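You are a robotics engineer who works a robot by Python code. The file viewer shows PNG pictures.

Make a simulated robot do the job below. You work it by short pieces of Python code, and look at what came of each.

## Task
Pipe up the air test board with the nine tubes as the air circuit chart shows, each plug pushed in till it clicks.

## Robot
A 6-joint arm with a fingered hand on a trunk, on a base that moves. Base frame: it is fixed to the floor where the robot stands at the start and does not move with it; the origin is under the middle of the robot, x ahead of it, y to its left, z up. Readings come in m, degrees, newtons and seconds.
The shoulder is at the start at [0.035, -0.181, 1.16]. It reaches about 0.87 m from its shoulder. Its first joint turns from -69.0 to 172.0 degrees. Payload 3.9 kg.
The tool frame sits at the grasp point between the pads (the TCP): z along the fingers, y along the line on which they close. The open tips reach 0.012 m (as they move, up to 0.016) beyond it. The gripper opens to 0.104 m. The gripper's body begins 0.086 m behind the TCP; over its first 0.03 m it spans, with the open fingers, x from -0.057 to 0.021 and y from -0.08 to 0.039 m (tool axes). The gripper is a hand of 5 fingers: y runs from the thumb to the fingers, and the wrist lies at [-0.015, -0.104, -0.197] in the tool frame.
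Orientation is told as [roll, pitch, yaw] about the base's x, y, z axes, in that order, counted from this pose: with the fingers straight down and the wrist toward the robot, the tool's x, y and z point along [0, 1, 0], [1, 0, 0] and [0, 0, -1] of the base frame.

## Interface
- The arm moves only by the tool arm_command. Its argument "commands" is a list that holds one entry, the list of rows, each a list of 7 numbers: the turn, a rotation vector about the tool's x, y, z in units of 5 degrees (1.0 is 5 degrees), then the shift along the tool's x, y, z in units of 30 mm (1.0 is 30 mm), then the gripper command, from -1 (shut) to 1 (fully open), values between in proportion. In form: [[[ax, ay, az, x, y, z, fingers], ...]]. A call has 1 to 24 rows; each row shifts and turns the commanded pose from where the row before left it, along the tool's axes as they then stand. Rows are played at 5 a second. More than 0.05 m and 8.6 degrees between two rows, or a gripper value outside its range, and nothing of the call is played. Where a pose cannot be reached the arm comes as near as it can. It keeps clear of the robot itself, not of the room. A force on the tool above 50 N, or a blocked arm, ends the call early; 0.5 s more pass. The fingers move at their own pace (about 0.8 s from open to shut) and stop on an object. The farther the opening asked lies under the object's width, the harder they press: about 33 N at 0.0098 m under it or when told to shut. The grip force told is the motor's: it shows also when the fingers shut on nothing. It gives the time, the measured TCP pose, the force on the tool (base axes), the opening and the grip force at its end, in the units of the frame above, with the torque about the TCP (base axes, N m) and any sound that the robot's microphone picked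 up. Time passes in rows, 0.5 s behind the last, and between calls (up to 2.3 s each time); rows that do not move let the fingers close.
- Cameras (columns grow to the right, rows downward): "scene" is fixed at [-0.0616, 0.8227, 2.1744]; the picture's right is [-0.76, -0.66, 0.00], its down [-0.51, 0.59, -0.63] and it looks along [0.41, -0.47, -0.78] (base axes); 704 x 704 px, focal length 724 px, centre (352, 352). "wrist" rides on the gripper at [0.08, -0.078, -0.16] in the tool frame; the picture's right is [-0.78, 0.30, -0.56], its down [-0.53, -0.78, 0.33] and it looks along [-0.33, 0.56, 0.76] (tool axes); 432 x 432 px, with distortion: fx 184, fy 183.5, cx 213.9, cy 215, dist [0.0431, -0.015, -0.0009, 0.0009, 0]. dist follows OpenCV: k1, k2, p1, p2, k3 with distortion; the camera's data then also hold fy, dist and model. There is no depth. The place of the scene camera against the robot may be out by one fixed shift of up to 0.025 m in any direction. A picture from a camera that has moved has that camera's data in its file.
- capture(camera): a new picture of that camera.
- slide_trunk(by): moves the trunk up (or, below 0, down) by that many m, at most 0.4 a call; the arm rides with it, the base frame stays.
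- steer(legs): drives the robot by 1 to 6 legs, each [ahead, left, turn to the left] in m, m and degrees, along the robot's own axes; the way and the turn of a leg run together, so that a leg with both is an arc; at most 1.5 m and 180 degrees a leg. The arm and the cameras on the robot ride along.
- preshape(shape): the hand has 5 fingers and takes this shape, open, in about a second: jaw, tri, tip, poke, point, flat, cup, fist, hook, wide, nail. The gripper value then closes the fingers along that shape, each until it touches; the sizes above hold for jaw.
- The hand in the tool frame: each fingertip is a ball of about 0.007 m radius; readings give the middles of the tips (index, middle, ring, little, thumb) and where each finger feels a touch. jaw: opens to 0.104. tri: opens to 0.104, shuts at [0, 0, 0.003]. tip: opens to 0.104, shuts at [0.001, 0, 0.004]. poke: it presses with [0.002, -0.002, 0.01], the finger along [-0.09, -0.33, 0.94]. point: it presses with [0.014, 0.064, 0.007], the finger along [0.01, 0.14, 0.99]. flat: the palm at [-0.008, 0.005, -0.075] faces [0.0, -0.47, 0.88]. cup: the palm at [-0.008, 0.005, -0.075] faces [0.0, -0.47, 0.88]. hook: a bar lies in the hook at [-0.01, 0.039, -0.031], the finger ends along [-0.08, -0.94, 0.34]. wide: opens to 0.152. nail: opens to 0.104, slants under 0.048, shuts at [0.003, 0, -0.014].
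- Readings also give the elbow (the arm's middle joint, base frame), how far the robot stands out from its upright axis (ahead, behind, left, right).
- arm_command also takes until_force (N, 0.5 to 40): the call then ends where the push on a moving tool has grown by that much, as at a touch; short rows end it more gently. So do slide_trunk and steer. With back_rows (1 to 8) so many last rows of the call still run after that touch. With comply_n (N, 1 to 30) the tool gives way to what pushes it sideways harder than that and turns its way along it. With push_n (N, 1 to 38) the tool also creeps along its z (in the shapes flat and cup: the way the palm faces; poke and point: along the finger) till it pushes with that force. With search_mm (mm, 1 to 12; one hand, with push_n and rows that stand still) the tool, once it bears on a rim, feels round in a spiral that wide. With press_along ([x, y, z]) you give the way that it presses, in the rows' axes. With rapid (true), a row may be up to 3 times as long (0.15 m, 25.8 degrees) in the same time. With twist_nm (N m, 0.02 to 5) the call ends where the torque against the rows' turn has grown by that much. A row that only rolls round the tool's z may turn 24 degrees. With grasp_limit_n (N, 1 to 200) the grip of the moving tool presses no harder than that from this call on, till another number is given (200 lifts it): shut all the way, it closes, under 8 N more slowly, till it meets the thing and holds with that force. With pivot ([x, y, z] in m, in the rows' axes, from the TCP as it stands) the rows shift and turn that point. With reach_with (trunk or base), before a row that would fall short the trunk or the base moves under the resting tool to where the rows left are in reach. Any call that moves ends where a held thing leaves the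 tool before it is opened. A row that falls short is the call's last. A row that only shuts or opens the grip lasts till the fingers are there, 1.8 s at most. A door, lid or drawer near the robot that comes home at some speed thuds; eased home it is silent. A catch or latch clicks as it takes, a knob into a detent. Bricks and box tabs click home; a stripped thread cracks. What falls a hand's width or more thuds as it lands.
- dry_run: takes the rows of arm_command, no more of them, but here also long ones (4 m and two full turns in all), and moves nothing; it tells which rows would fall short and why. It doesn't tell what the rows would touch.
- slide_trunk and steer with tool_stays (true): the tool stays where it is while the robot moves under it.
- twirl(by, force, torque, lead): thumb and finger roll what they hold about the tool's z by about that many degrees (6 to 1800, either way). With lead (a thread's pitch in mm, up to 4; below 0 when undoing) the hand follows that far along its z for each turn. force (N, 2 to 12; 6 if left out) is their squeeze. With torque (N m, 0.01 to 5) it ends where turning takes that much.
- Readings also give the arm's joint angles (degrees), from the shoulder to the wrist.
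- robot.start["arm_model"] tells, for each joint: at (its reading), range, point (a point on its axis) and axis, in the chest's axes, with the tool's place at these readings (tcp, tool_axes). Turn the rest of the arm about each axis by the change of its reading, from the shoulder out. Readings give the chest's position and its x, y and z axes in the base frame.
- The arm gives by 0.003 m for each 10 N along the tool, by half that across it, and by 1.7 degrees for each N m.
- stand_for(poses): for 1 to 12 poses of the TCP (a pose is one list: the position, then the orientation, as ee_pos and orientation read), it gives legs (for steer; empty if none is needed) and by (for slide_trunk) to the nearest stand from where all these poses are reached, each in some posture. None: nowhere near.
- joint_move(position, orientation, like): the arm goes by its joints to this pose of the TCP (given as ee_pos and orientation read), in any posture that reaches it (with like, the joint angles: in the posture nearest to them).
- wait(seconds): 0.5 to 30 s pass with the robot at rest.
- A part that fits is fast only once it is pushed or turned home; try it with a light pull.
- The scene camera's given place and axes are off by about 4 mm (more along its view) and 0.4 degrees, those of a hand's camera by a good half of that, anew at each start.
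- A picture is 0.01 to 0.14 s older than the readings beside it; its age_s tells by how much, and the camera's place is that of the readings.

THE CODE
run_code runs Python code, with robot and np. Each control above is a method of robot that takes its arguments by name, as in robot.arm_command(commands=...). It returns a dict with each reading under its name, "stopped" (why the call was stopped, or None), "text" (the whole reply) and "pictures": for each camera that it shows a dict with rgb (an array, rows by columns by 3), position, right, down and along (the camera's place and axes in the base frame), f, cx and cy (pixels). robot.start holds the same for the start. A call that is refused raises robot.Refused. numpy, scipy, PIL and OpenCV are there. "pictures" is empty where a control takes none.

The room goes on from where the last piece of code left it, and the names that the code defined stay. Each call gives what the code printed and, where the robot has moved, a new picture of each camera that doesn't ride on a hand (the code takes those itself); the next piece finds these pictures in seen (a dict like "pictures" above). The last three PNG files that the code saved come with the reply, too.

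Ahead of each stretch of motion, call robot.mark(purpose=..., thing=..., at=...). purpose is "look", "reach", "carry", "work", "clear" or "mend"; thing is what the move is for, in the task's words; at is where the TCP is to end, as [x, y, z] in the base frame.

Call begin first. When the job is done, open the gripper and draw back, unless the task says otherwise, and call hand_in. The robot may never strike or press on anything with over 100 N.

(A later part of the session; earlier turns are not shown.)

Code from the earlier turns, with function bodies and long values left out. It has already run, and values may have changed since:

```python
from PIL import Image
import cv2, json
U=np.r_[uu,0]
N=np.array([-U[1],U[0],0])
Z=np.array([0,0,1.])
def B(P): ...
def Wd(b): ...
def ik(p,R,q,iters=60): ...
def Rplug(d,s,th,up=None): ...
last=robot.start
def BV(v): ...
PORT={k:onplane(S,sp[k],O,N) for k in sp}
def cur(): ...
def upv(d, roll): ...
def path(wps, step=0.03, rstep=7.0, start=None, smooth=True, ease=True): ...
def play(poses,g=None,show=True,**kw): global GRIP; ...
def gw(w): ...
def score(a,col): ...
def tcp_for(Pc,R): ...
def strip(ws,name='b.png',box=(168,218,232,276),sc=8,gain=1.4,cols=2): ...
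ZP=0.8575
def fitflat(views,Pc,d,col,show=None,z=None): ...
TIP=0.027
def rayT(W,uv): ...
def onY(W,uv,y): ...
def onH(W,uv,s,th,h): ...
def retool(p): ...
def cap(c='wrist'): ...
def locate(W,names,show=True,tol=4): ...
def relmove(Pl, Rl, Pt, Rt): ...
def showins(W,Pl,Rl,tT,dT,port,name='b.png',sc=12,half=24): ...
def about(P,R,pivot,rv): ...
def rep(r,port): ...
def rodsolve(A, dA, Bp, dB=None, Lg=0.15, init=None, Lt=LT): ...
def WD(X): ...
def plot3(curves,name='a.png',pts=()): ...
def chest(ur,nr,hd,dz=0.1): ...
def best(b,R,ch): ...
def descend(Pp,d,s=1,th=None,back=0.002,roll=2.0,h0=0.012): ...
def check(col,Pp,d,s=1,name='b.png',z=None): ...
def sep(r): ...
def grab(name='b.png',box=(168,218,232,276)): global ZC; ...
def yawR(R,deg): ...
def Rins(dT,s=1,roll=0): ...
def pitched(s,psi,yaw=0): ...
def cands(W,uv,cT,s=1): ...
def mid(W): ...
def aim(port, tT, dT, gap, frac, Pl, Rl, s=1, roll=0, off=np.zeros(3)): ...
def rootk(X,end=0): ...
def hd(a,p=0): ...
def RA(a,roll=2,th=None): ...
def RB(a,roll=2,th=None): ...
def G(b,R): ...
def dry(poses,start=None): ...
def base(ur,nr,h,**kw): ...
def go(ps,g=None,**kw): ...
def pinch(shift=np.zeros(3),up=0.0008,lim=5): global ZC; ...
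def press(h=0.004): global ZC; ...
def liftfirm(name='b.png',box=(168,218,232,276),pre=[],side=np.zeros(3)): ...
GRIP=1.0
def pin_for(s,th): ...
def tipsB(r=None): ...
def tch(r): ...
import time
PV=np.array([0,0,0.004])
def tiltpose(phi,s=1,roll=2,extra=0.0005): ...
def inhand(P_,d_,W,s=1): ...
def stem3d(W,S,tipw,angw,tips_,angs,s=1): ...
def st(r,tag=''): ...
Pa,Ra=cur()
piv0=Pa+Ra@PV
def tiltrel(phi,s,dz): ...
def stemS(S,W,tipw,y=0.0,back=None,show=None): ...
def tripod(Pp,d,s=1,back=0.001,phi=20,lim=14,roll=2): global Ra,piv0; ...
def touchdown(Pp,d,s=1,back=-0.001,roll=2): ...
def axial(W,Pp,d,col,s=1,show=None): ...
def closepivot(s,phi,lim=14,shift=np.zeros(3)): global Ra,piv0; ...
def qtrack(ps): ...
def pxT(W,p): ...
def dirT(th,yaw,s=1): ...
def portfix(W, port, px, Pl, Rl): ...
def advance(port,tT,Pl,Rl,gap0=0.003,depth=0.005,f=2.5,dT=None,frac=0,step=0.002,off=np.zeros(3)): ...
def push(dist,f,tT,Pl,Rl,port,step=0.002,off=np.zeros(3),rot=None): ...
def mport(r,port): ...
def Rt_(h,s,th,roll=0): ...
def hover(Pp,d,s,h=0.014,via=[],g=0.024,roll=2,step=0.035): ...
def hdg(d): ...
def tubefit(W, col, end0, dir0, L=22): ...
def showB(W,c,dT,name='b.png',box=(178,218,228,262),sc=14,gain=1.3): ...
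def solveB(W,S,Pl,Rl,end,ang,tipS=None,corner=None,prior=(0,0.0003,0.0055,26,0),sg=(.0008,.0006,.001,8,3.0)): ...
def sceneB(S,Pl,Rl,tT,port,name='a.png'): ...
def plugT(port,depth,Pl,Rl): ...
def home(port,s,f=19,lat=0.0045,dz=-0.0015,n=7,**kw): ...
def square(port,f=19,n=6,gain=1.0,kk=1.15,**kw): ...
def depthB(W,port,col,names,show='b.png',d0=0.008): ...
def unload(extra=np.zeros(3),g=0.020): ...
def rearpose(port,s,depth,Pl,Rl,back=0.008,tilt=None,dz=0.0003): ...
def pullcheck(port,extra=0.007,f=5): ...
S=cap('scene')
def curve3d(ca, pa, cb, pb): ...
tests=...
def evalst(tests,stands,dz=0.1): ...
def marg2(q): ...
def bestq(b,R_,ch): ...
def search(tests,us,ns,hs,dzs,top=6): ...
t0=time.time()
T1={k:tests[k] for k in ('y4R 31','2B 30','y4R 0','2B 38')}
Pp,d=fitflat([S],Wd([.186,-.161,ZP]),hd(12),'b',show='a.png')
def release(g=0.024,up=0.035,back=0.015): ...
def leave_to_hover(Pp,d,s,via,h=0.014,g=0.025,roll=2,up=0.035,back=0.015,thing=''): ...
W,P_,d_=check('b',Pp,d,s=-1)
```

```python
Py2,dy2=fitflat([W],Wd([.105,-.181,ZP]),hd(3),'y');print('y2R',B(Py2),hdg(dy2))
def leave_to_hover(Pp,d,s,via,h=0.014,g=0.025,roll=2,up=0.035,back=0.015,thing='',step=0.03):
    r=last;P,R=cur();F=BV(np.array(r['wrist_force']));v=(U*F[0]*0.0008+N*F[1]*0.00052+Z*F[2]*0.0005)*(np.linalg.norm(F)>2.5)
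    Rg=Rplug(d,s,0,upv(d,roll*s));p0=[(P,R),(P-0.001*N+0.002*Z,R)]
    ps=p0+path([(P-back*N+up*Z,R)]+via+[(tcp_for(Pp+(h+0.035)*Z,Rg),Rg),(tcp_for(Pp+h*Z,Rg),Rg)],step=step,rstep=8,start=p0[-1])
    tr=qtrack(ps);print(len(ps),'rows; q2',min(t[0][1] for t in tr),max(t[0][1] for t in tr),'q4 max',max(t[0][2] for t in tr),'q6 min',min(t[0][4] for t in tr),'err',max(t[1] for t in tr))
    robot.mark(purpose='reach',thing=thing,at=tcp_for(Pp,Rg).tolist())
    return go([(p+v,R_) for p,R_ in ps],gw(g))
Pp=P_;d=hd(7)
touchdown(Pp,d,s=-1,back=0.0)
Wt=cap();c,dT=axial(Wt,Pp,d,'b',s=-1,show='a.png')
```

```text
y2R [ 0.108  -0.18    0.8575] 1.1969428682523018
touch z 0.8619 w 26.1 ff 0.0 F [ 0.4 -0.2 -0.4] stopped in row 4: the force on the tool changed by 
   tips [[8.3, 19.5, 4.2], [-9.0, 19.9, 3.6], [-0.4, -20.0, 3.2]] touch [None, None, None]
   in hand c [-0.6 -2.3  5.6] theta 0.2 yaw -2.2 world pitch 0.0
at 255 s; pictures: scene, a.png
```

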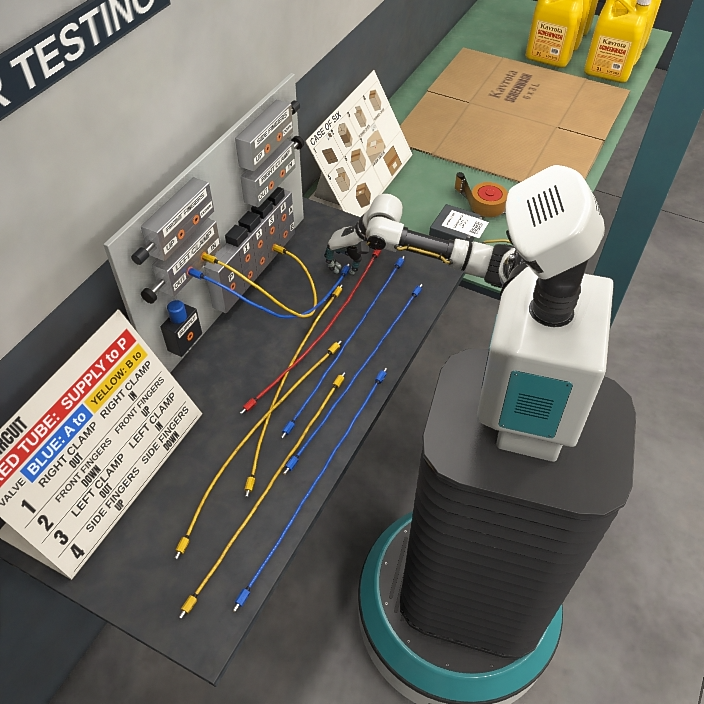

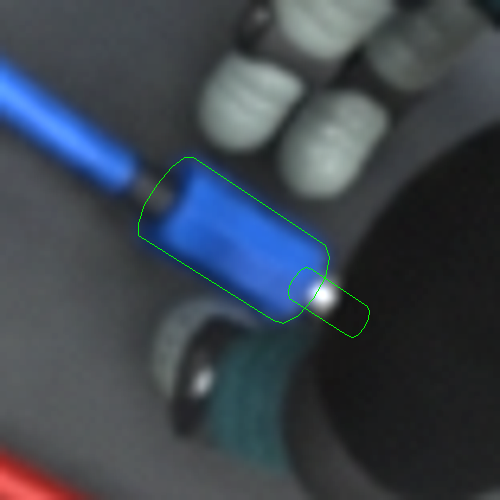

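```python
P,R=cur()
robot.mark(purpose='work',thing='free plug of the first blue tube',at=(Pp+0.010*Z).tolist())
Ws=closepivot(-1,33,14,shift=R@np.array([-0.001,-0.0018,0.0001]))
strip([Wt]+Ws,'b.png',cols=2,sc=8,gain=1.3,box=(165,215,232,272))
for w,e0,d0 in ((Ws[0],(186.5,236.5),(-1,-.65)),(Ws[1],(193,235),(-1,-1.1)),(Ws[2],(193,235),(-1,-1.1))): print(tubefit(w,'b',e0,d0))
```

```text
close z 0.8635 w 12.3 ff 4.3 F [-0.6 -0.6  0. ]  
   tips [[7.6, 11.6, 4.5], [-7.1, 12.2, 4.0], [0.3, -14.7, 2.3]] touch [[-0.2, -5.4, -0.1], [-1.1, -6.0, -0.3], [-0.8, 6.1, 0.7]]
pivot z 0.8670 w 8.9 ff 3.7 F [-0.7 -0.4  2.2]  
   tips [[9.3, 10.9, 3.9], [-8.8, 9.8, 4.1], [-0.1, -12.8, 3.5]] touch [[2.7, -1.5, 4.3], [2.5, -3.5, 5.4], [-0.2, 5.9, 0.1]]
firm z 0.8694 w 5.2 ff 14.1 F [ 0.4  1.6 -0.1]  
   tips [[8.9, 9.8, 3.9], [-9.4, 9.2, 3.8], [-1.1, -10.9, 2.1]] touch [[-0.7, -3.6, -0.2], [3.5, -3.7, 6.8], [0.9, 3.8, 0.8]]
(array([187.5613, 236.699 ]), np.float64(36.71408851730226), array([0.0192, 6.5438]))
(array([194.2235, 237.3185]), np.float64(57.55843299796617), array([0.0402, 6.339 ]))
(array([194.7471, 236.5072]), np.float64(59.19476733974938), array([0.0363, 6.4199]))
at 260 s; pictures: scene, b.png
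```

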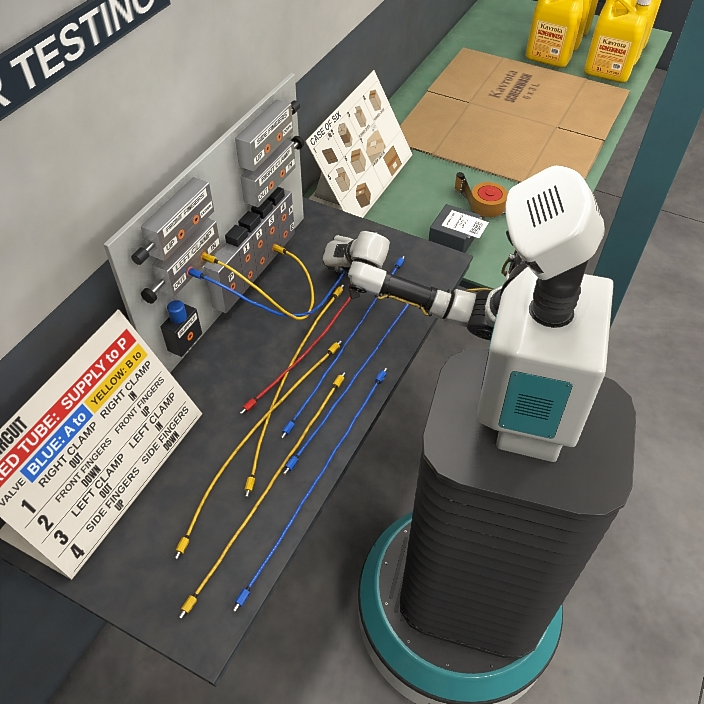

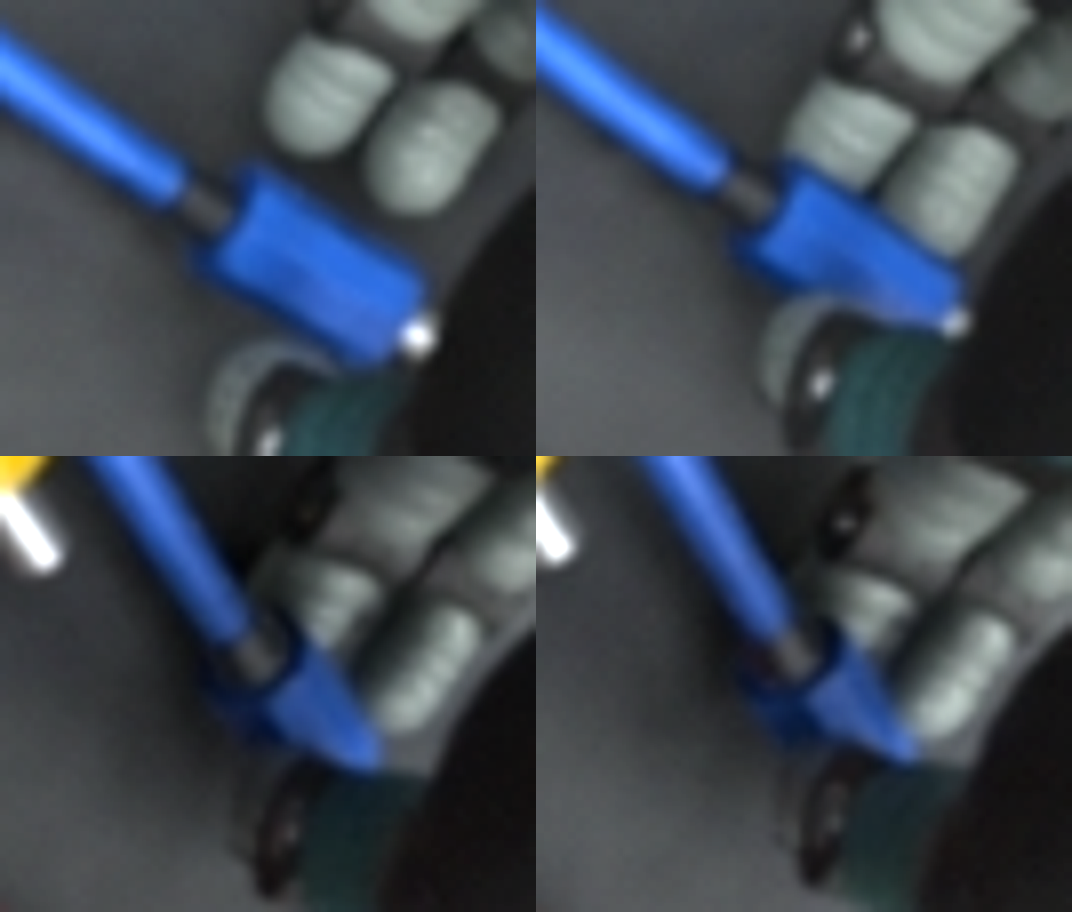

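```python
robot.mark(purpose='mend',thing='free plug of the first blue tube',at=(Pp+0.004*Z).tolist())
P,R=cur();Rg=Rplug(d,-1,0,upv(d,-2))
p0=[(P-0.002*Z,R),(P-0.002*Z,R)]
ps=p0+path([(tcp_for(Pp+0.003*Z,Rg),Rg)],step=0.01,rstep=8,start=p0[-1],ease=False)
r=go(ps,[-1]+[gw(0.022)]*(len(ps)-1),show=False);st(r,'up')
W,P_,d_=check('b',Pp,d,s=-1);print(B(P_),hdg(d_))
```

```text
up z 0.8675 w 20.6 ff 0.1 F [-0.2  0.4 -0.2]  
   tips [[8.8, 18.2, 4.0], [-8.3, 18.5, 4.2], [-0.2, -18.8, 3.0]] touch [None, None, None]
   plug vs pinch: fwd 0.0021 y -0.0016 up -0.0054 yaw 2.4
[ 0.1857 -0.1642  0.8575] 9.167529762196471
at 262 s; pictures: scene, b.png
```

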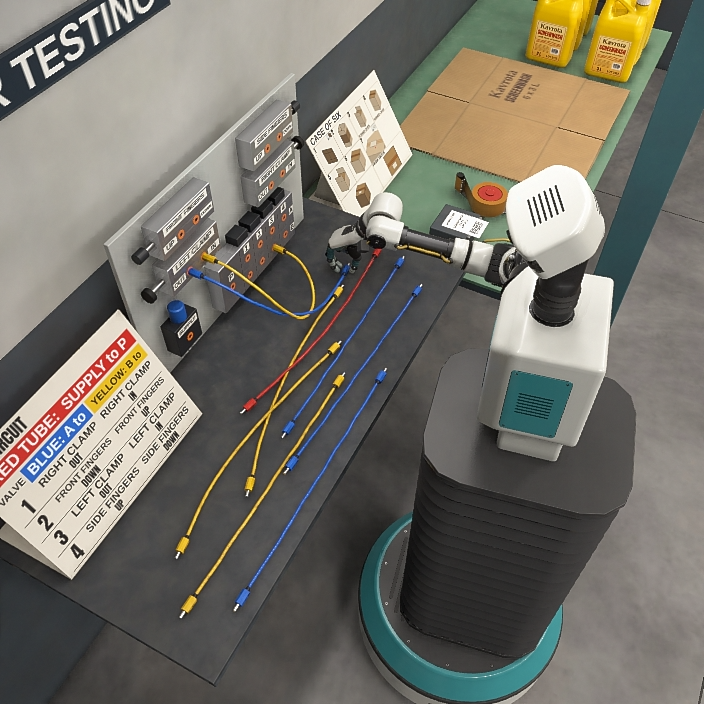

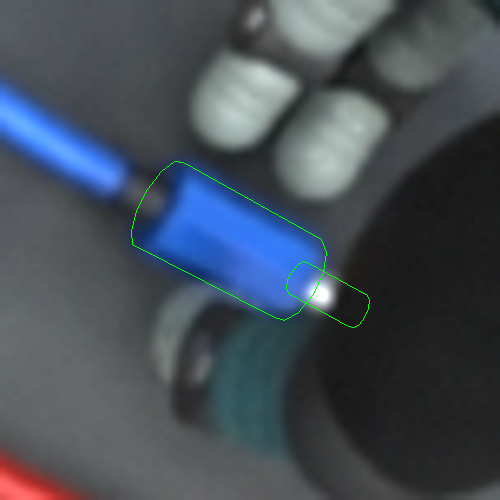

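```python
def closepivot(s,phi,lim=14,shift=np.zeros(3)):
    global Ra,piv0
    P,R=cur();z0=min(P[2],0.8625)
    r=play([(P+0.0002*Z+shift,R)]*2,[GRIP,-1],grasp_limit_n=5,show=False);st(r,'close');Wa=cap()
    assert r['grip_width']>0.007
    Pa,Ra=cur();Pa[2]=(z0+0.8622)/2;piv0=Pa+Ra@PV;k=int(np.ceil(phi/7.6))
    ps=[tiltrel(phi*i/k,s,-.0015+.001*max(i-1,0)/(k-1)) for i in range(k+1)]
    r=play(ps,-1,show=False);st(r,'pivot');Wb=cap()
    P,R=cur()
    r=play([(P+0.002*Z,R),(P+0.005*Z,R)],-1,grasp_limit_n=lim,show=False);st(r,'firm');Wc=cap()
    return [Wa,Wb,Wc]
Pp=P_;d=hd(8)
touchdown(Pp,d,s=-1,back=0.0)
Wt=cap();c,dT=axial(Wt,Pp,d,'b',s=-1,show='a.png');P,R=cur()
sh=np.clip(np.array([c[0]-0.0008,c[1]+0.0005,0]),-.003,.003)
robot.mark(purpose='work',thing='free plug of the first blue tube',at=(Pp+0.010*Z).tolist())
Ws=closepivot(-1,22,14,shift=R@sh)
strip([Wt]+Ws,'b.png',cols=2,sc=8,gain=1.3,box=(165,215,232,272))
for w,e0,d0 in ((Ws[0],(186.5,236.5),(-1,-.65)),(Ws[1],(192,235),(-1,-1.1)),(Ws[2],(192,235),(-1,-1.1))): print(tubefit(w,'b',e0,d0))
```

```text
touch z 0.8628 w 21.1 ff 0.1 F [ 0.2  0.  -0.2] stopped in row 3: the force on the tool changed by 
   tips [[8.8, 18.2, 4.0], [-8.3, 18.5, 4.2], [-0.2, -18.8, 3.0]] touch [None, None, None]
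   in hand c [-0.8 -1.5  5.6] theta 0.0 yaw -0.2 world pitch 0.0
close z 0.8633 w 10.5 ff 5.7 F [ 0.3 -1.1 -0.5]  
   tips [[9.5, 11.4, 4.0], [-9.1, 10.4, 3.5], [0.1, -14.7, 2.7]] touch [[-0.4, -6.0, 0.3], [0.1, -4.5, 1.3], [-0.8, 5.5, 1.0]]
pivot z 0.8662 w 10.4 ff 4.9 F [-1.1 -0.2  2.7]  
   tips [[8.4, 10.3, 3.5], [-9.1, 10.4, 3.5], [0.1, -14.7, 2.7]] touch [[2.2, -2.4, 4.6], [0.1, -4.0, 0.2], [0.0, 6.5, 0.2]]
firm z 0.8692 w 9.7 ff 14.3 F [ 0.5  0.7 -0.6]  
   tips [[8.7, 9.1, 4.0], [-9.1, 10.4, 3.5], [0.3, -12.8, 2.1]] touch [[0.5, -2.4, -0.4], [-0.9, -4.7, 0.1], [-0.8, 4.6, 0.2]]
(array([185.429 , 237.4131]), np.float64(34.18821160128827), array([0.0075, 6.5245]))
(array([187.5519, 236.9396]), np.float64(41.263348595166825), array([0.014 , 6.6869]))
(array([188.5777, 235.6779]), np.float64(43.16977821145821), array([0.0142, 6.6589]))
at 267 s; pictures: scene, a.png, b.png
```

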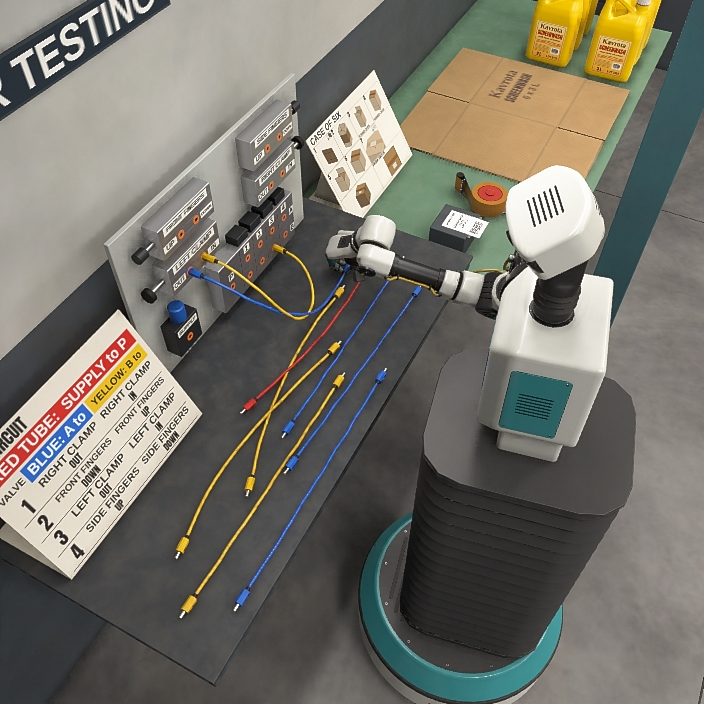

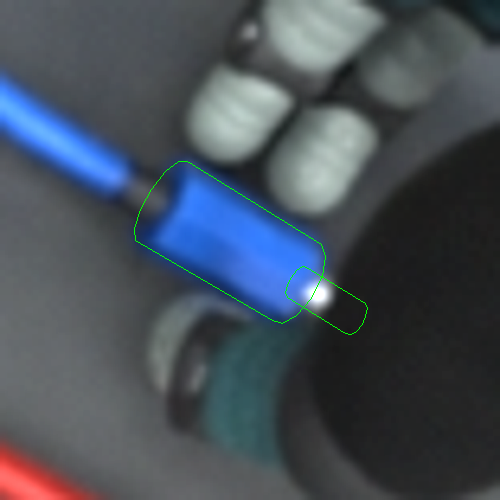

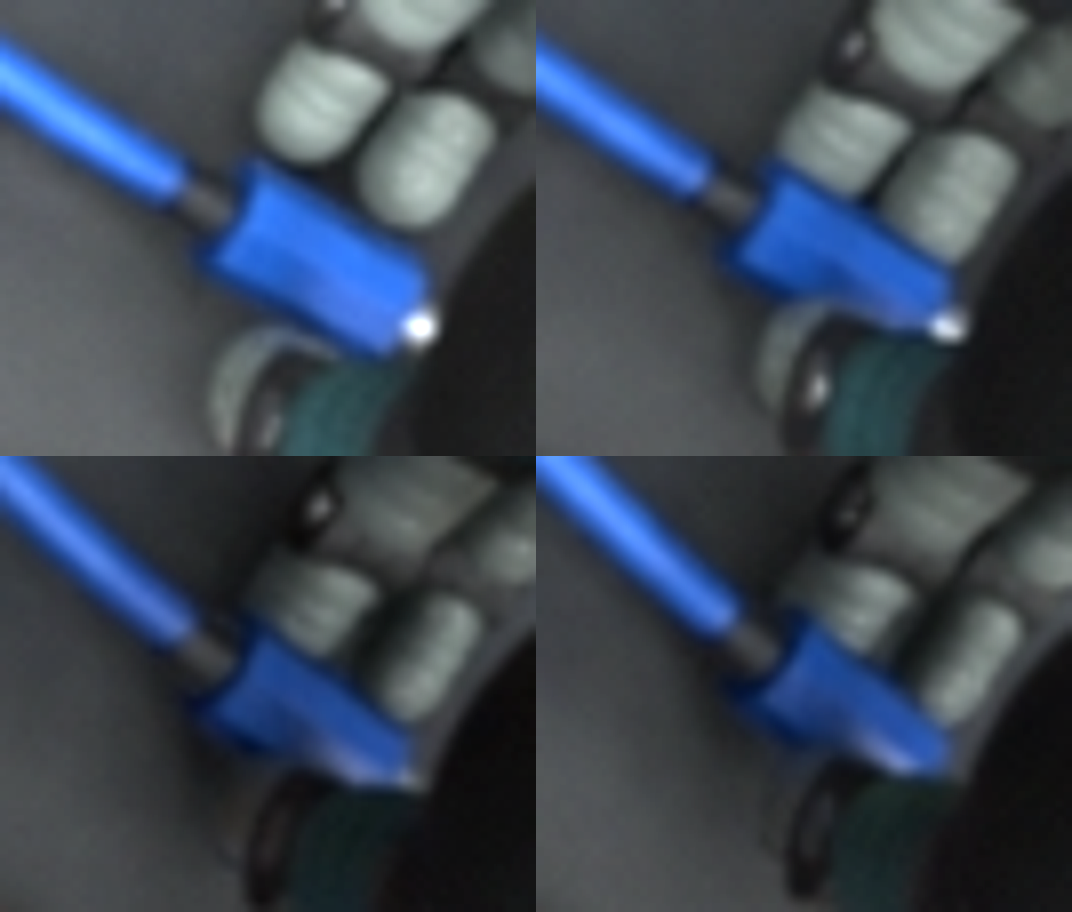

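```python
ps=[tiltrel(a,-1,z) for a,z in ((22,-.001),(26,-.0015),(30,-.0015))]
r=play(ps,-1,grasp_limit_n=5,show=False);st(r,'pivot');W1=cap();print(tubefit(W1,'b',(190,235),(-1,-1.1)))
strip([Ws[2],W1],'b.png',cols=2,sc=8,gain=1.3,box=(165,215,232,272))
```

```text
pivot z 0.8671 w 9.3 ff 5.2 F [-0.3  0.4  4.8]  
   tips [[9.5, 9.6, 4.1], [-9.1, 10.4, 3.5], [0.1, -13.8, 2.8]] touch [[2.1, -1.3, 3.9], [1.5, -4.2, 1.4], [0.0, 5.5, -0.2]]
(array([189.1946, 236.676 ]), np.float64(46.27866145332954), array([0.0145, 6.8561]))
at 268 s; pictures: scene, b.png
```

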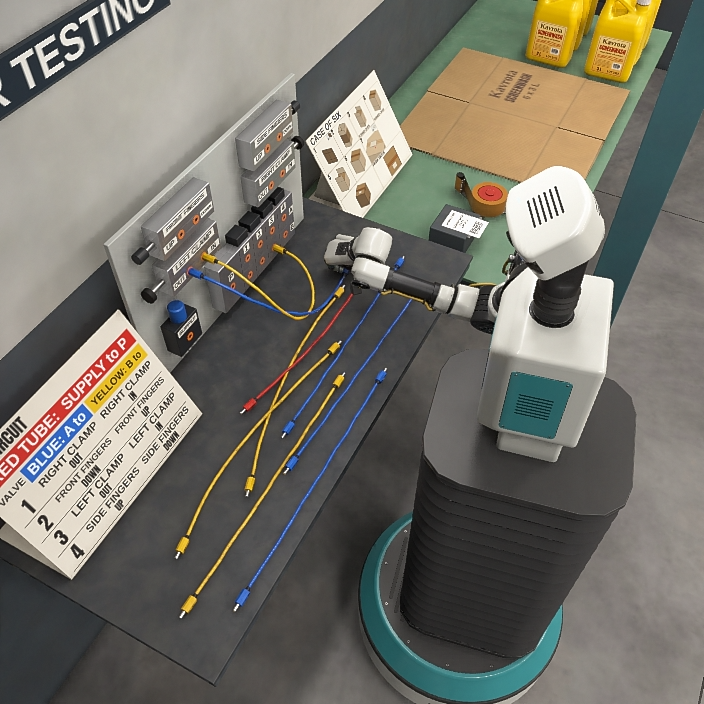

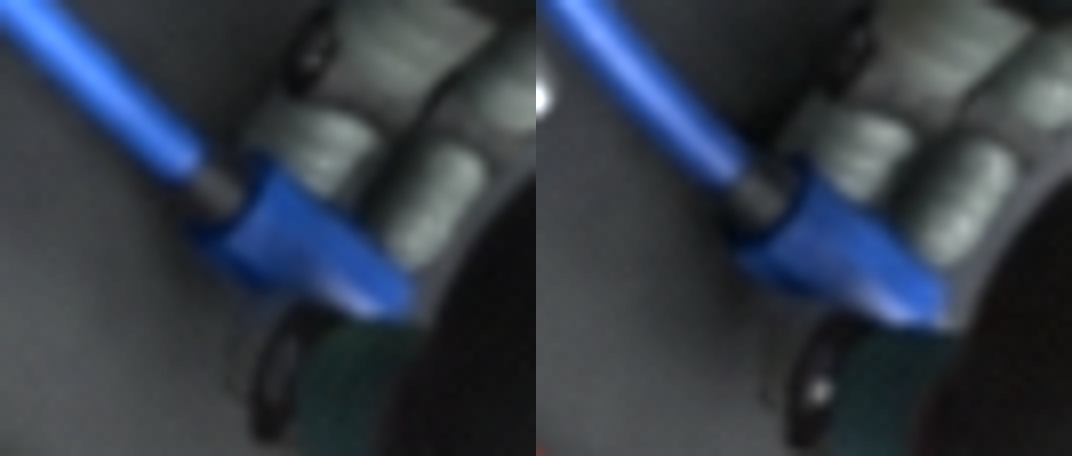

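```python
def cornerB(W,col,y0=244,y1=258):
    g=score(W['rgb'],col).astype(np.float32);g=cv2.resize(g[y0:y1,200:226],None,fx=8,fy=8,interpolation=cv2.INTER_CUBIC)
    ref=np.percentile(g[g>0.3*g.max()],60);xs=np.where((g>0.5*ref).any(0))[0];return 200+(xs.max()+.5)/8-.5
def estB(W,col,e0=(191,235),cx=0.0,S=None,Pl=None,Rl=None,tipS=None,bend=2):
    e=tubefit(W,col,e0,(-1,-1.1));co=cornerB(W,col);print('   end',np.round(e[0],1),'ang %.1f corner %.1f'%(e[1],co),end=' ')
    return solveB(W,S,Pl,Rl,e[0],e[1]-bend,tipS,co,prior=(cx,0.0,0.0055,22,0),sg=(.0012,.0008,.001,10,3.0))
for w in (Ws[0],Ws[2],W1): estB(w,'b',(188,236),0.001)
ps=[tiltrel(a,-1,z) for a,z in ((33,-.0008),(36,-.0005))]
r=play(ps,-1,show=False);st(r,'pivot');W2=cap();c,dT=estB(W2,'b',(190,236),0.001)
showB(W2,c,dT)
```

```text
end [185.5 237.4] ang 34.2 corner 216.4 c [ 0.6 -1.3  6.4] theta 7.9 yaw 4.5 tip [-26.1   0.9  10.1] res [ 0.2 -0.7 -0.8  0.1]
   end [188.5 235.6] ang 43.2 corner 216.3 c [ 0.3 -0.8  5.9] theta 16.4 yaw 1.6 tip [-25.6  -0.1  13.5] res [ 0.2 -0.5 -1.1 -0.2]
   end [189.2 236.7] ang 46.3 corner 216.1 c [-0.2 -1.4  6.2] theta 19.2 yaw 2.3 tip [-25.6  -0.3  15.1] res [ 0.4 -0.8 -1.9 -0.3]
pivot z 0.8675 w 8.1 ff 4.7 F [-0.6  0.6  4.7]  
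   tips [[9.5, 9.6, 4.1], [-8.2, 10.1, 4.3], [-0.2, -12.9, 3.1]] touch [[2.8, -1.1, 4.7], [0.6, -3.9, 4.5], [1.3, 6.2, 0.5]]
   end [193.1 235.7] ang 58.1 corner 211.9 c [ 1.5 -1.2  6.6] theta 36.3 yaw 2.1 tip [-20.3  -0.2  22.6] res [ 0.4 -0.6 -1.   0.2]
at 270 s; pictures: scene, b.png
```

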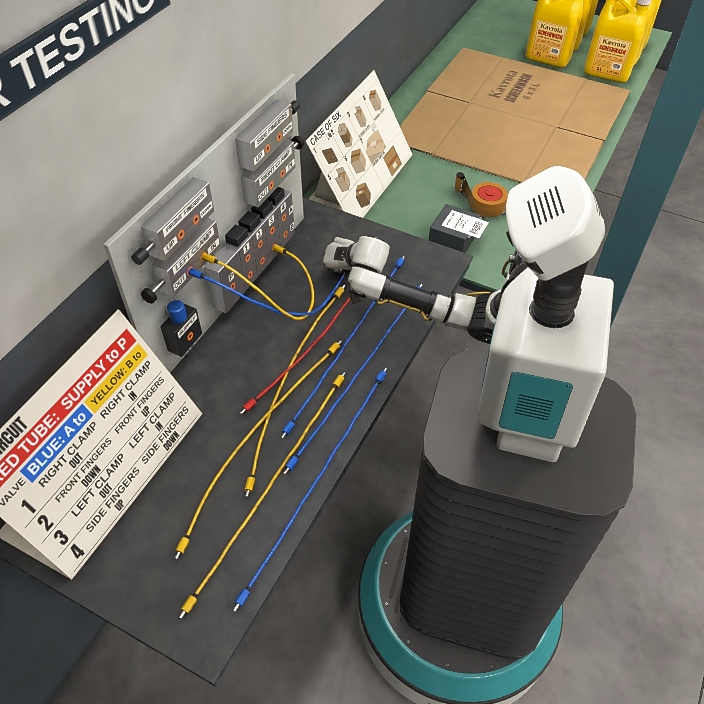

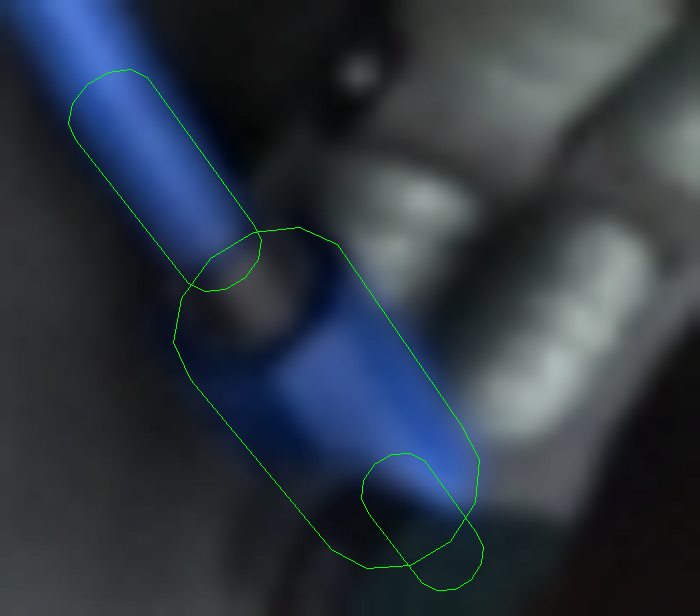

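```python
ps=[tiltrel(a,-1,z) for a,z in ((32,-.0012),(28,-.0015),(24,-.0015))]
r=play(ps,-1,grasp_limit_n=4,show=False);st(r,'back');W2=cap();c,dT=estB(W2,'b',(191,236),0.001)
showB(W2,c,dT)
```

```text
back z 0.8654 w 9.0 ff 4.3 F [2.9 1.3 6.7]  
   tips [[8.4, 9.5, 2.7], [-8.2, 10.1, 4.3], [-0.2, -12.9, 3.1]] touch [[3.6, -0.5, 5.9], [1.5, -3.1, 5.6], [0.1, 5.8, 0.3]]
   end [191.8 235.7] ang 51.0 corner 212.9 c [ 1.3 -1.   6.4] theta 31.6 yaw 2.9 tip [-21.7   0.3  20.6] res [ 0.2 -0.5 -0.5  0.3]
at 271 s; pictures: scene, b.png
```

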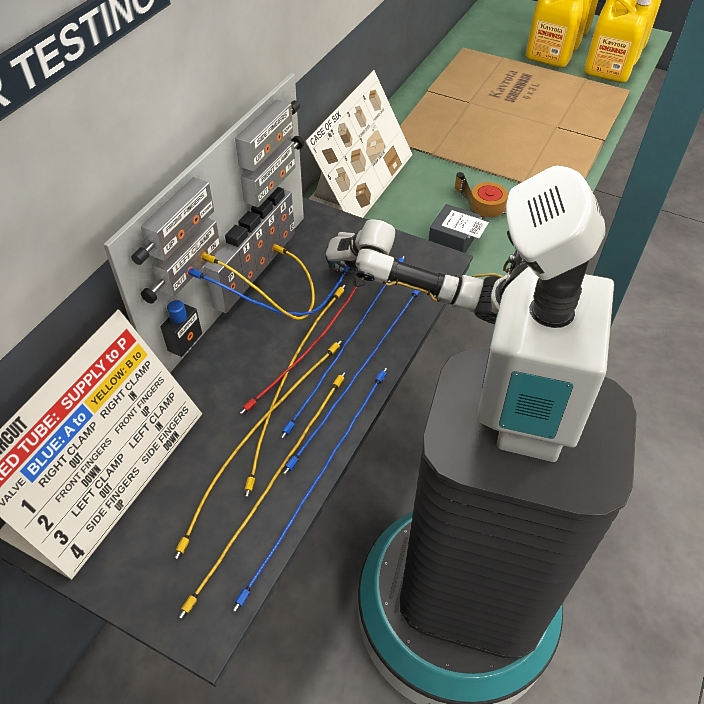

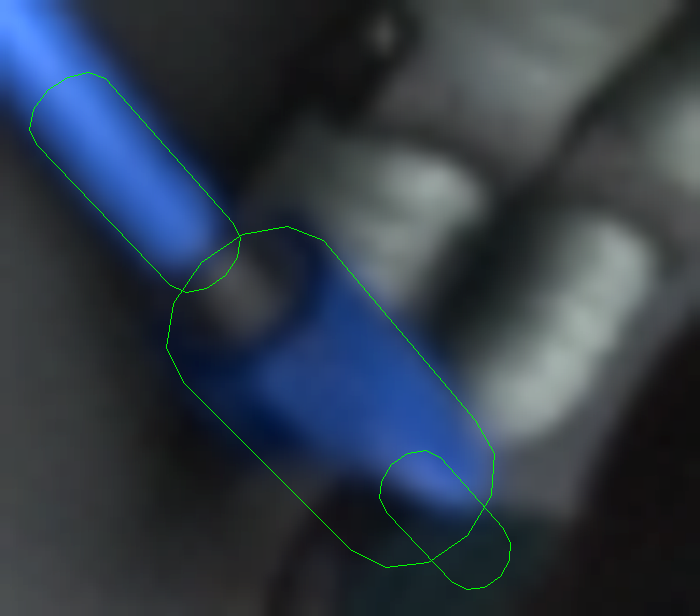

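```python
P,R=cur()
robot.mark(purpose='carry',thing='blue tube plug to valve 3 A',at=(PORT['3A']-0.055*N).tolist())
r=play([(P+h*Z,R) for h in (.003,.006,.010)],-1,grasp_limit_n=13,show=False);st(r,'firm');W3=cap();estB(W3,'b',(192,236),0.001)
TH=30;PIN=np.array([0.001,-0.001,0.006])
ps=path([G((.184,-.160,.885),Rt_(12,-1,28,2)),G((.178,-.148,.905),Rt_(25,-1,30,1))],step=0.01,rstep=4)
r=go(ps,-1,show=False);st(r,'lift');W4=cap();c,dT=estB(W4,'b',(192,236),0.001)
strip([W3,W4],'b.png',cols=2,sc=8,gain=1.3,box=(165,215,232,272))
```

```text
firm z 0.8705 w 6.6 ff 12.9 F [-0.5 -0.1 -0.8]  
   tips [[10.0, 10.3, 3.8], [-8.2, 10.1, 4.3], [0.0, -10.5, 2.9]] touch [[0.0, -3.2, 0.0], [1.0, -2.1, 5.8], [0.7, 4.0, 1.3]]
   end [192.  234.3] ang 52.1 corner 212.9 c [ 1.7 -0.5  6.1] theta 31.3 yaw 1.1 tip [-21.4   0.   20.2] res [ 0.1 -0.2 -0.2  0.4]
lift z 0.9111 w 6.6 ff 13.1 F [0.1 0.5 0.1]  
   tips [[9.4, 9.9, 4.4], [-8.9, 10.0, 4.6], [0.0, -10.5, 2.9]] touch [[-0.3, -2.8, -0.1], [1.9, -2.0, 6.4], [0.8, 4.5, 0.6]]
   end [191.2 234. ] ang 50.9 corner 213.1 c [ 1.8 -0.5  6.2] theta 29.4 yaw 0.8 tip [-21.7  -0.1  19.4] res [ 0.1 -0.2 -0.2  0.4]
at 274 s; pictures: scene, b.png
```

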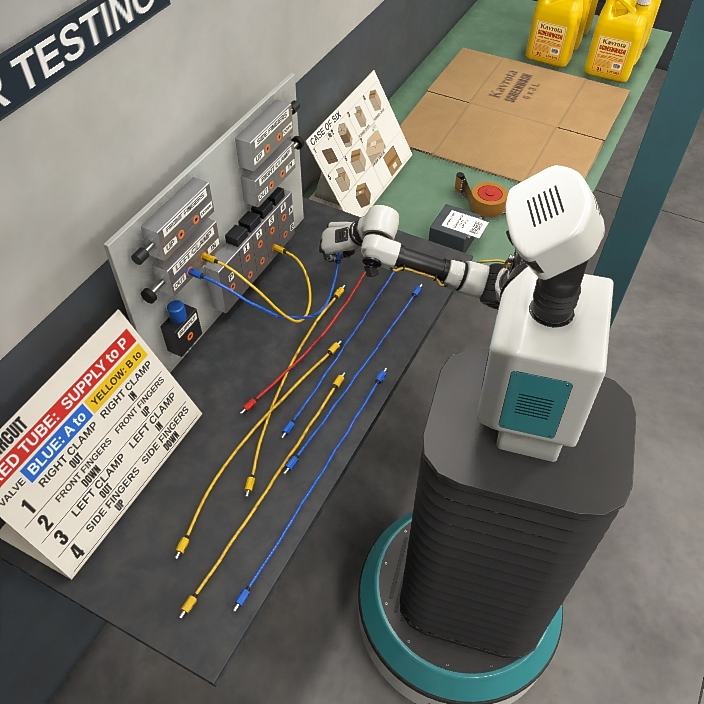

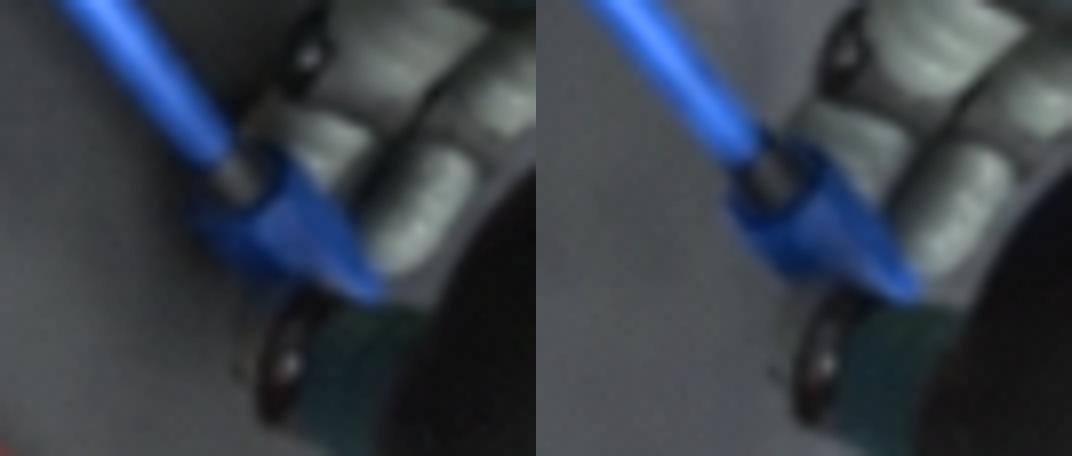

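```python
def prepose(port,s,tT,tilt,gap,roll=0):
    R_=Rt_(90,s,tilt,roll);return PORT[port]-gap*N-R_@tT,R_
tT=c+TIP*dT
ps=path([G((.155,-.115,.96),Rt_(55,-1,30,0)),prepose('3A',-1,tT,31,0.04),prepose('3A',-1,tT,31,0.012)],step=0.018,rstep=6)
r=go(ps,-1,show=False);st(r,'carry');W2=cap();S2=cap('scene')
Pl,Rl=locate(W2,['4A','4B','P','2A','2B','1A'])
c,dT=estB(W2,'b',(192,235),0.0015);tT=c+TIP*dT;print('tip-port',BV(Pl+Rl@tT-PORT['3A']))
sceneB(S2,Pl,Rl,tT,'3A');showB(W2,c,dT)
```

```text
carry z 0.9873 w 8.9 ff 13.2 F [ 0.2  0.5 -1.1]  
   tips [[9.7, 9.4, 4.5], [-8.9, 10.0, 4.6], [0.9, -12.1, 3.0]] touch [[-1.2, -1.1, -0.8], [2.7, -2.6, 5.6], [0.4, 5.8, -0.3]]
4A ([1.82, 0.55], np.float64(1.16)); 4B ([1.51, 0.48], np.float64(1.16)); P ([1.1, 0.36], np.float64(1.42)); 2A None; 2B ([1.56, -0.23], np.float64(1.13)); 1A None; 
loc-read [ 0.0001 -0.0005 -0.0005] rms px 0.22
   end [191.5 234.4] ang 57.2 corner 212.3 c [ 2.1 -1.   6.4] theta 32.0 yaw 0.3 tip [-20.8  -0.8  20.7] res [ 0.4 -0.5 -1.4  0.1]
tip-port [ 0.0018 -0.0119 -0.0034]
pred tip px [276.5031 232.2139] port px [271.8606 230.0775]
at 278 s; pictures: scene, a.png, b.png
```

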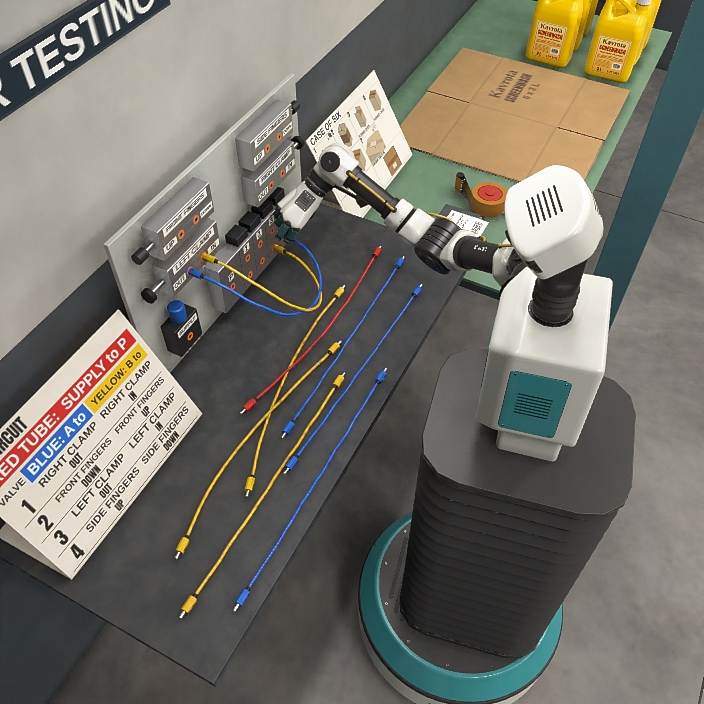

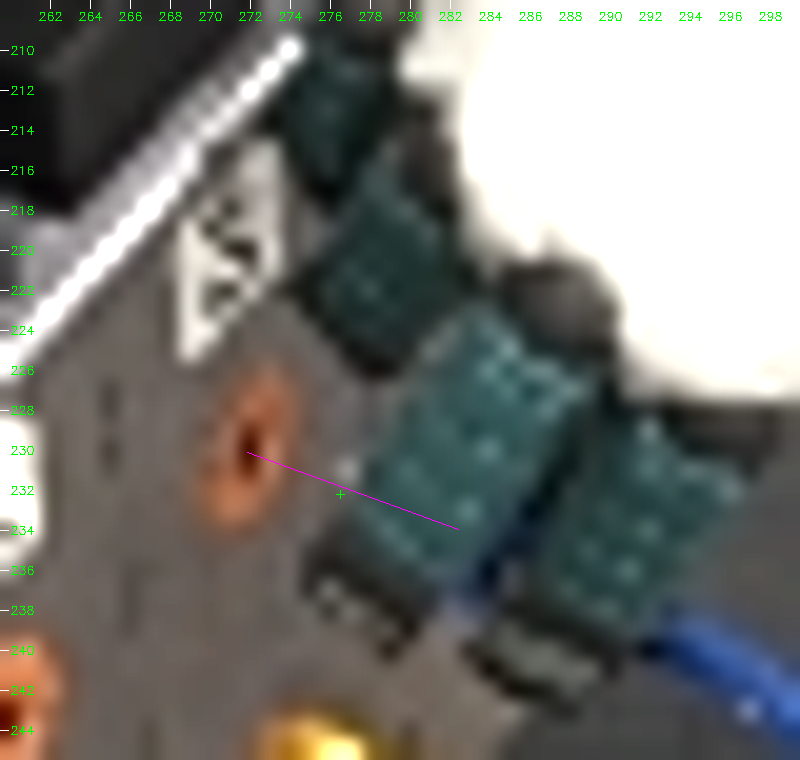

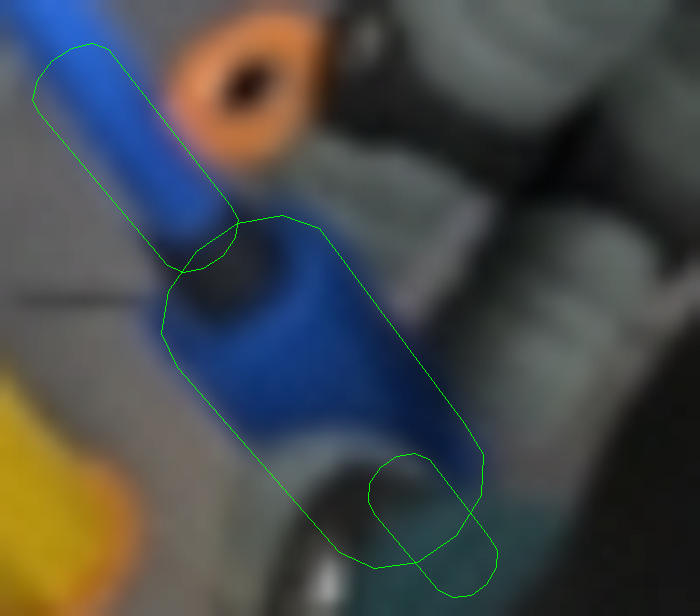

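```python
c,dT=estB(W2,'b',(192,235),0.0015,S2,Pl,Rl,np.array([276.3,231.4]),bend=3);tT=c+TIP*dT;print('tip-port',BV(Pl+Rl@tT-PORT['3A']))
robot.mark(purpose='work',thing='blue tube plug into valve 3 A',at=(PORT['3A']-0.02*N).tolist())
def enter(port,tT,dT,Pl,Rl,f=5,depth=0.009,off=np.zeros(3)):
    # tip to the mouth, then in while the plug's middle comes onto the port's axis
    P0_=PORT[port]+off-Rl@tT;dw=Rl@dT;lev=(dw-N*(dw@N))*TIP
    wp=[(P0_-0.004*N),(P0_-0.002*N),(P0_),(P0_+0.0015*N)]
    n=int(np.ceil((depth-0.0015)/0.002))
    for i in range(1,n+1): wp.append(P0_+N*(0.0015+(depth-0.0015)*i/n)+lev*min(1,i/2.5))
    ps=[relmove(Pl,Rl,p,Rl) for p in wp];ps=path(ps[:1],step=0.006,ease=False)+ps[1:]
    Pa,Ra_=cur();r=play(ps,-1,until_force=f,show=False);st(r,'enter');P,R=cur()
    Pl2=Pl+(P-Pa);Rl2=R@Ra_.T@Rl;print('   tip-port',np.round(BV(Pl2+Rl2@tT-PORT[port])*1000,1),'lev',np.round(BV(lev)*1000,1));mport(r,port)
    if r.get('touch') and (r['touch'][2] or r['touch'][3]): print('   KNUCKLE',r['touch'][2:4])
    return Pl2,Rl2
Pl,Rl=enter('3A',tT,dT,Pl,Rl)
W3=cap();_=depthB(W3,'3A','b',['4A','4B','P'])
```

```text
end [191.5 234.4] ang 57.2 corner 212.3 c [ 1.7 -1.2  6.6] theta 30.6 yaw -0.8 tip [-21.5  -1.6  20.3] res [ 0.2 -0.4 -1.   0.4  0.8  0.7]
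tip-port [ 0.0025 -0.0114 -0.0027]
enter z 0.9912 w 8.0 ff 12.9 F [-0.5  0.9  0. ] stopped in row 9: the force on the tool changed by 
   tips [[8.8, 9.8, 3.8], [-9.9, 10.1, 3.4], [0.3, -10.1, 3.1]] touch [[0.2, -1.7, -1.0], [1.7, -2.9, 8.1], [0.9, 4.3, 1.3]]
   tip-port [-0.7  6.6  1.2] lev [ 0.6 -0.   0.1]
   tcp-port [ -2.5 -21.8   8.2] M_port [ 0.04  0.01 -0.02] o [-30.8, -0.1, 103.3] t 280.5 heard None

collar end [191.6 233.9] ang 54.6 pred ang 49.7 [(4.0, [190.4, 234.2]), (7.0, [191.9, 235.9]), (10.0, [193.3, 237.6]), (13.0, [194.7, 239.2])]
at 280 s; pictures: scene, b.png
```

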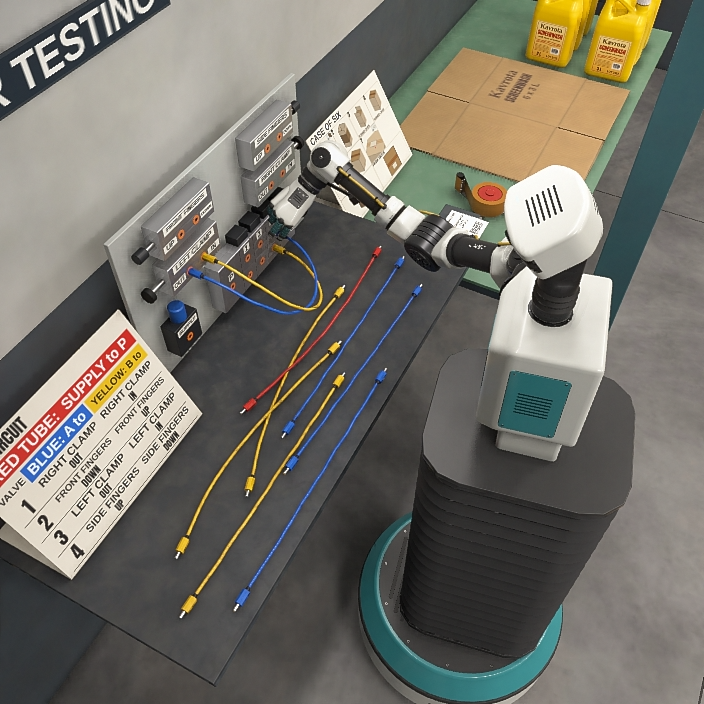

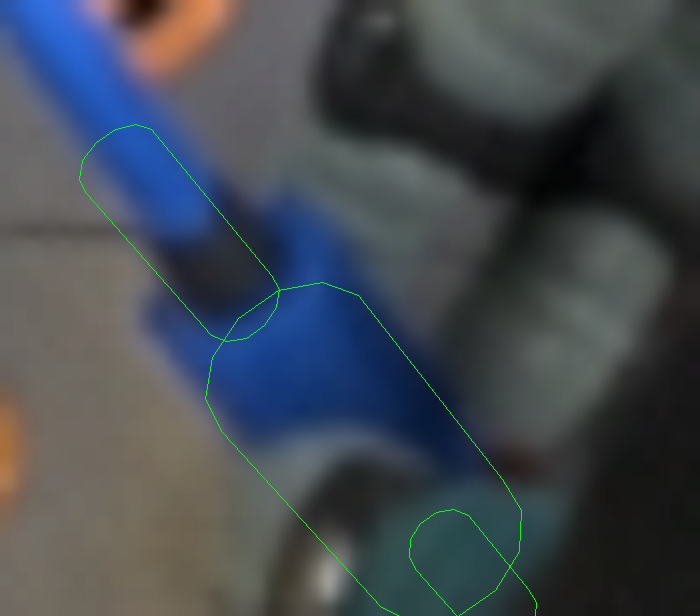

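```python
def regrip(port,s,depth,Pl,Rl,tilt,back=0.008,lim=30,roll=0,dz=0.0):
    P,R=cur();R_=Rt_(90,s,tilt,roll)
    Pt=PORT[port]+(depth-TIP-back)*N+dz*Z-R_@np.array([0,-0.0005,0.0037]);P2,R2=relmove(Pl,Rl,Pt,R_)
    ps=[(P,R)]+path([(P2,R2)],step=0.008,rstep=5,ease=False)
    ps+=[ps[-1]];gs=[gw(0.020)]*(len(ps)-1)+[-1]
    r=play(ps,gs,grasp_limit_n=lim,show=False);st(r,'regrip');mport(r,port);return r
Pl,Rl=locate(W3,['4A','4B','P'],tol=6,show=False)
r=regrip('3A',-1,0.0063,Pl,Rl,38)
W4=cap();_=depthB(W4,'3A','b',['4A','4B','P'],show='a.png')
```

```text
regrip z 0.9874 w 10.7 ff 21.5 F [-1.   0.8  0.8]  
   tips [[9.3, 12.4, 3.7], [-8.8, 10.2, 3.0], [0.3, -12.7, 2.1]] touch [[-1.7, -5.6, -0.5], [0.4, -4.5, 4.0], [-0.2, 5.8, 0.7]]
   tcp-port [ -0.6 -31.9   4.4] M_port [ 0.03  0.02 -0.02] o [-37.8, 0.1, 103.9] t 283.0 heard None

collar end [197.3 240.3] ang 55.4 pred ang 58.5 [(4.0, [199.0, 238.4]), (7.0, [200.0, 240.1]), (10.0, [200.9, 241.6]), (13.0, [201.9, 243.2])]
at 283 s; pictures: scene, a.png
```

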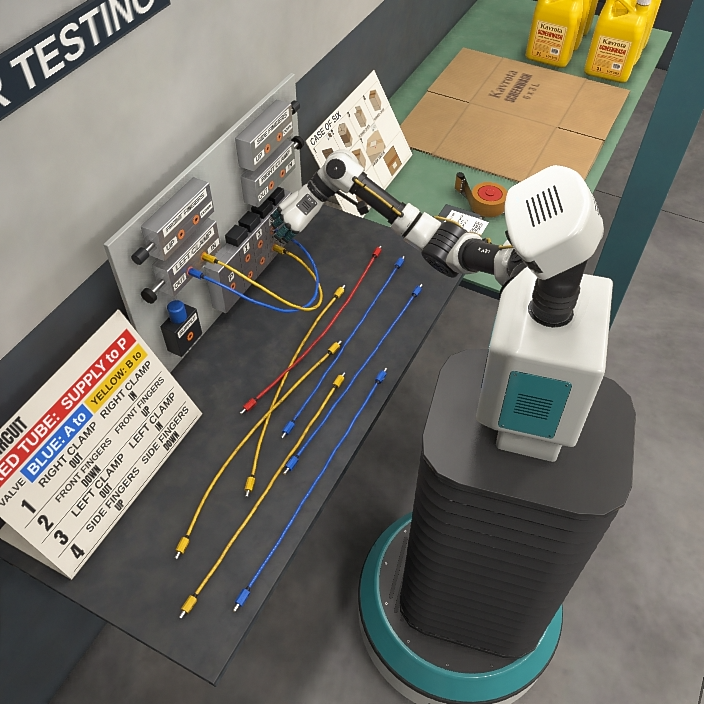

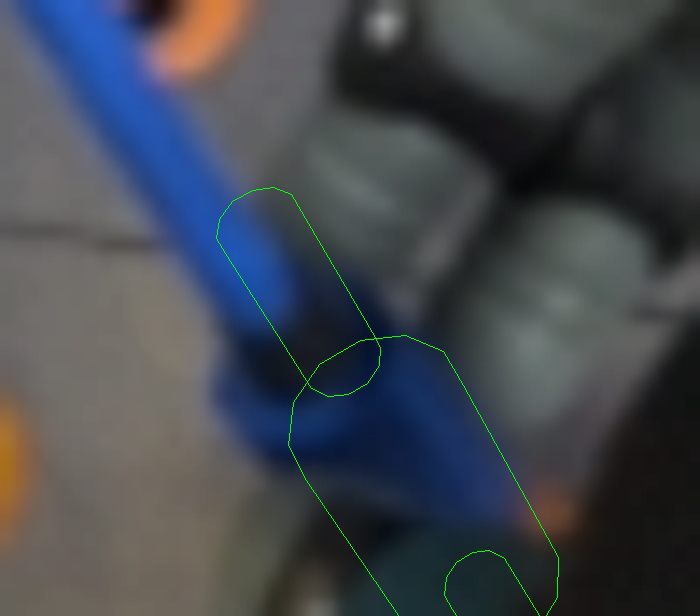

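```python
r=home('3A',-1,f=24,lat=0.0065,dz=0.001,n=8)
W6=cap();_=depthB(W6,'3A','b',['4A','4B','P'],d0=0.011)
```

```text
home z 0.9933 w 9.3 ff 29.9 F [ -6.7 -14.1   6.5]  snap
   tips [[4.2, 14.1, 3.5], [-7.2, 13.6, 4.1], [3.0, -5.9, -0.2]] touch [[0.7, -3.0, 2.1], [2.8, -2.5, 7.1], [1.1, 4.1, 2.6]]
   tcp-port [  2.6 -18.1  10.3] M_port [-0.02  0.07  0.05] o [-38.2, -0.2, 104.7] t 285.1 heard snap

collar end [192.8 232.1] ang 56.7 pred ang 59.6 [(4.0, [191.7, 226.4]), (7.0, [192.8, 228.3]), (10.0, [193.8, 230.0]), (13.0, [194.8, 231.8])]
at 286 s; pictures: scene, b.png
```

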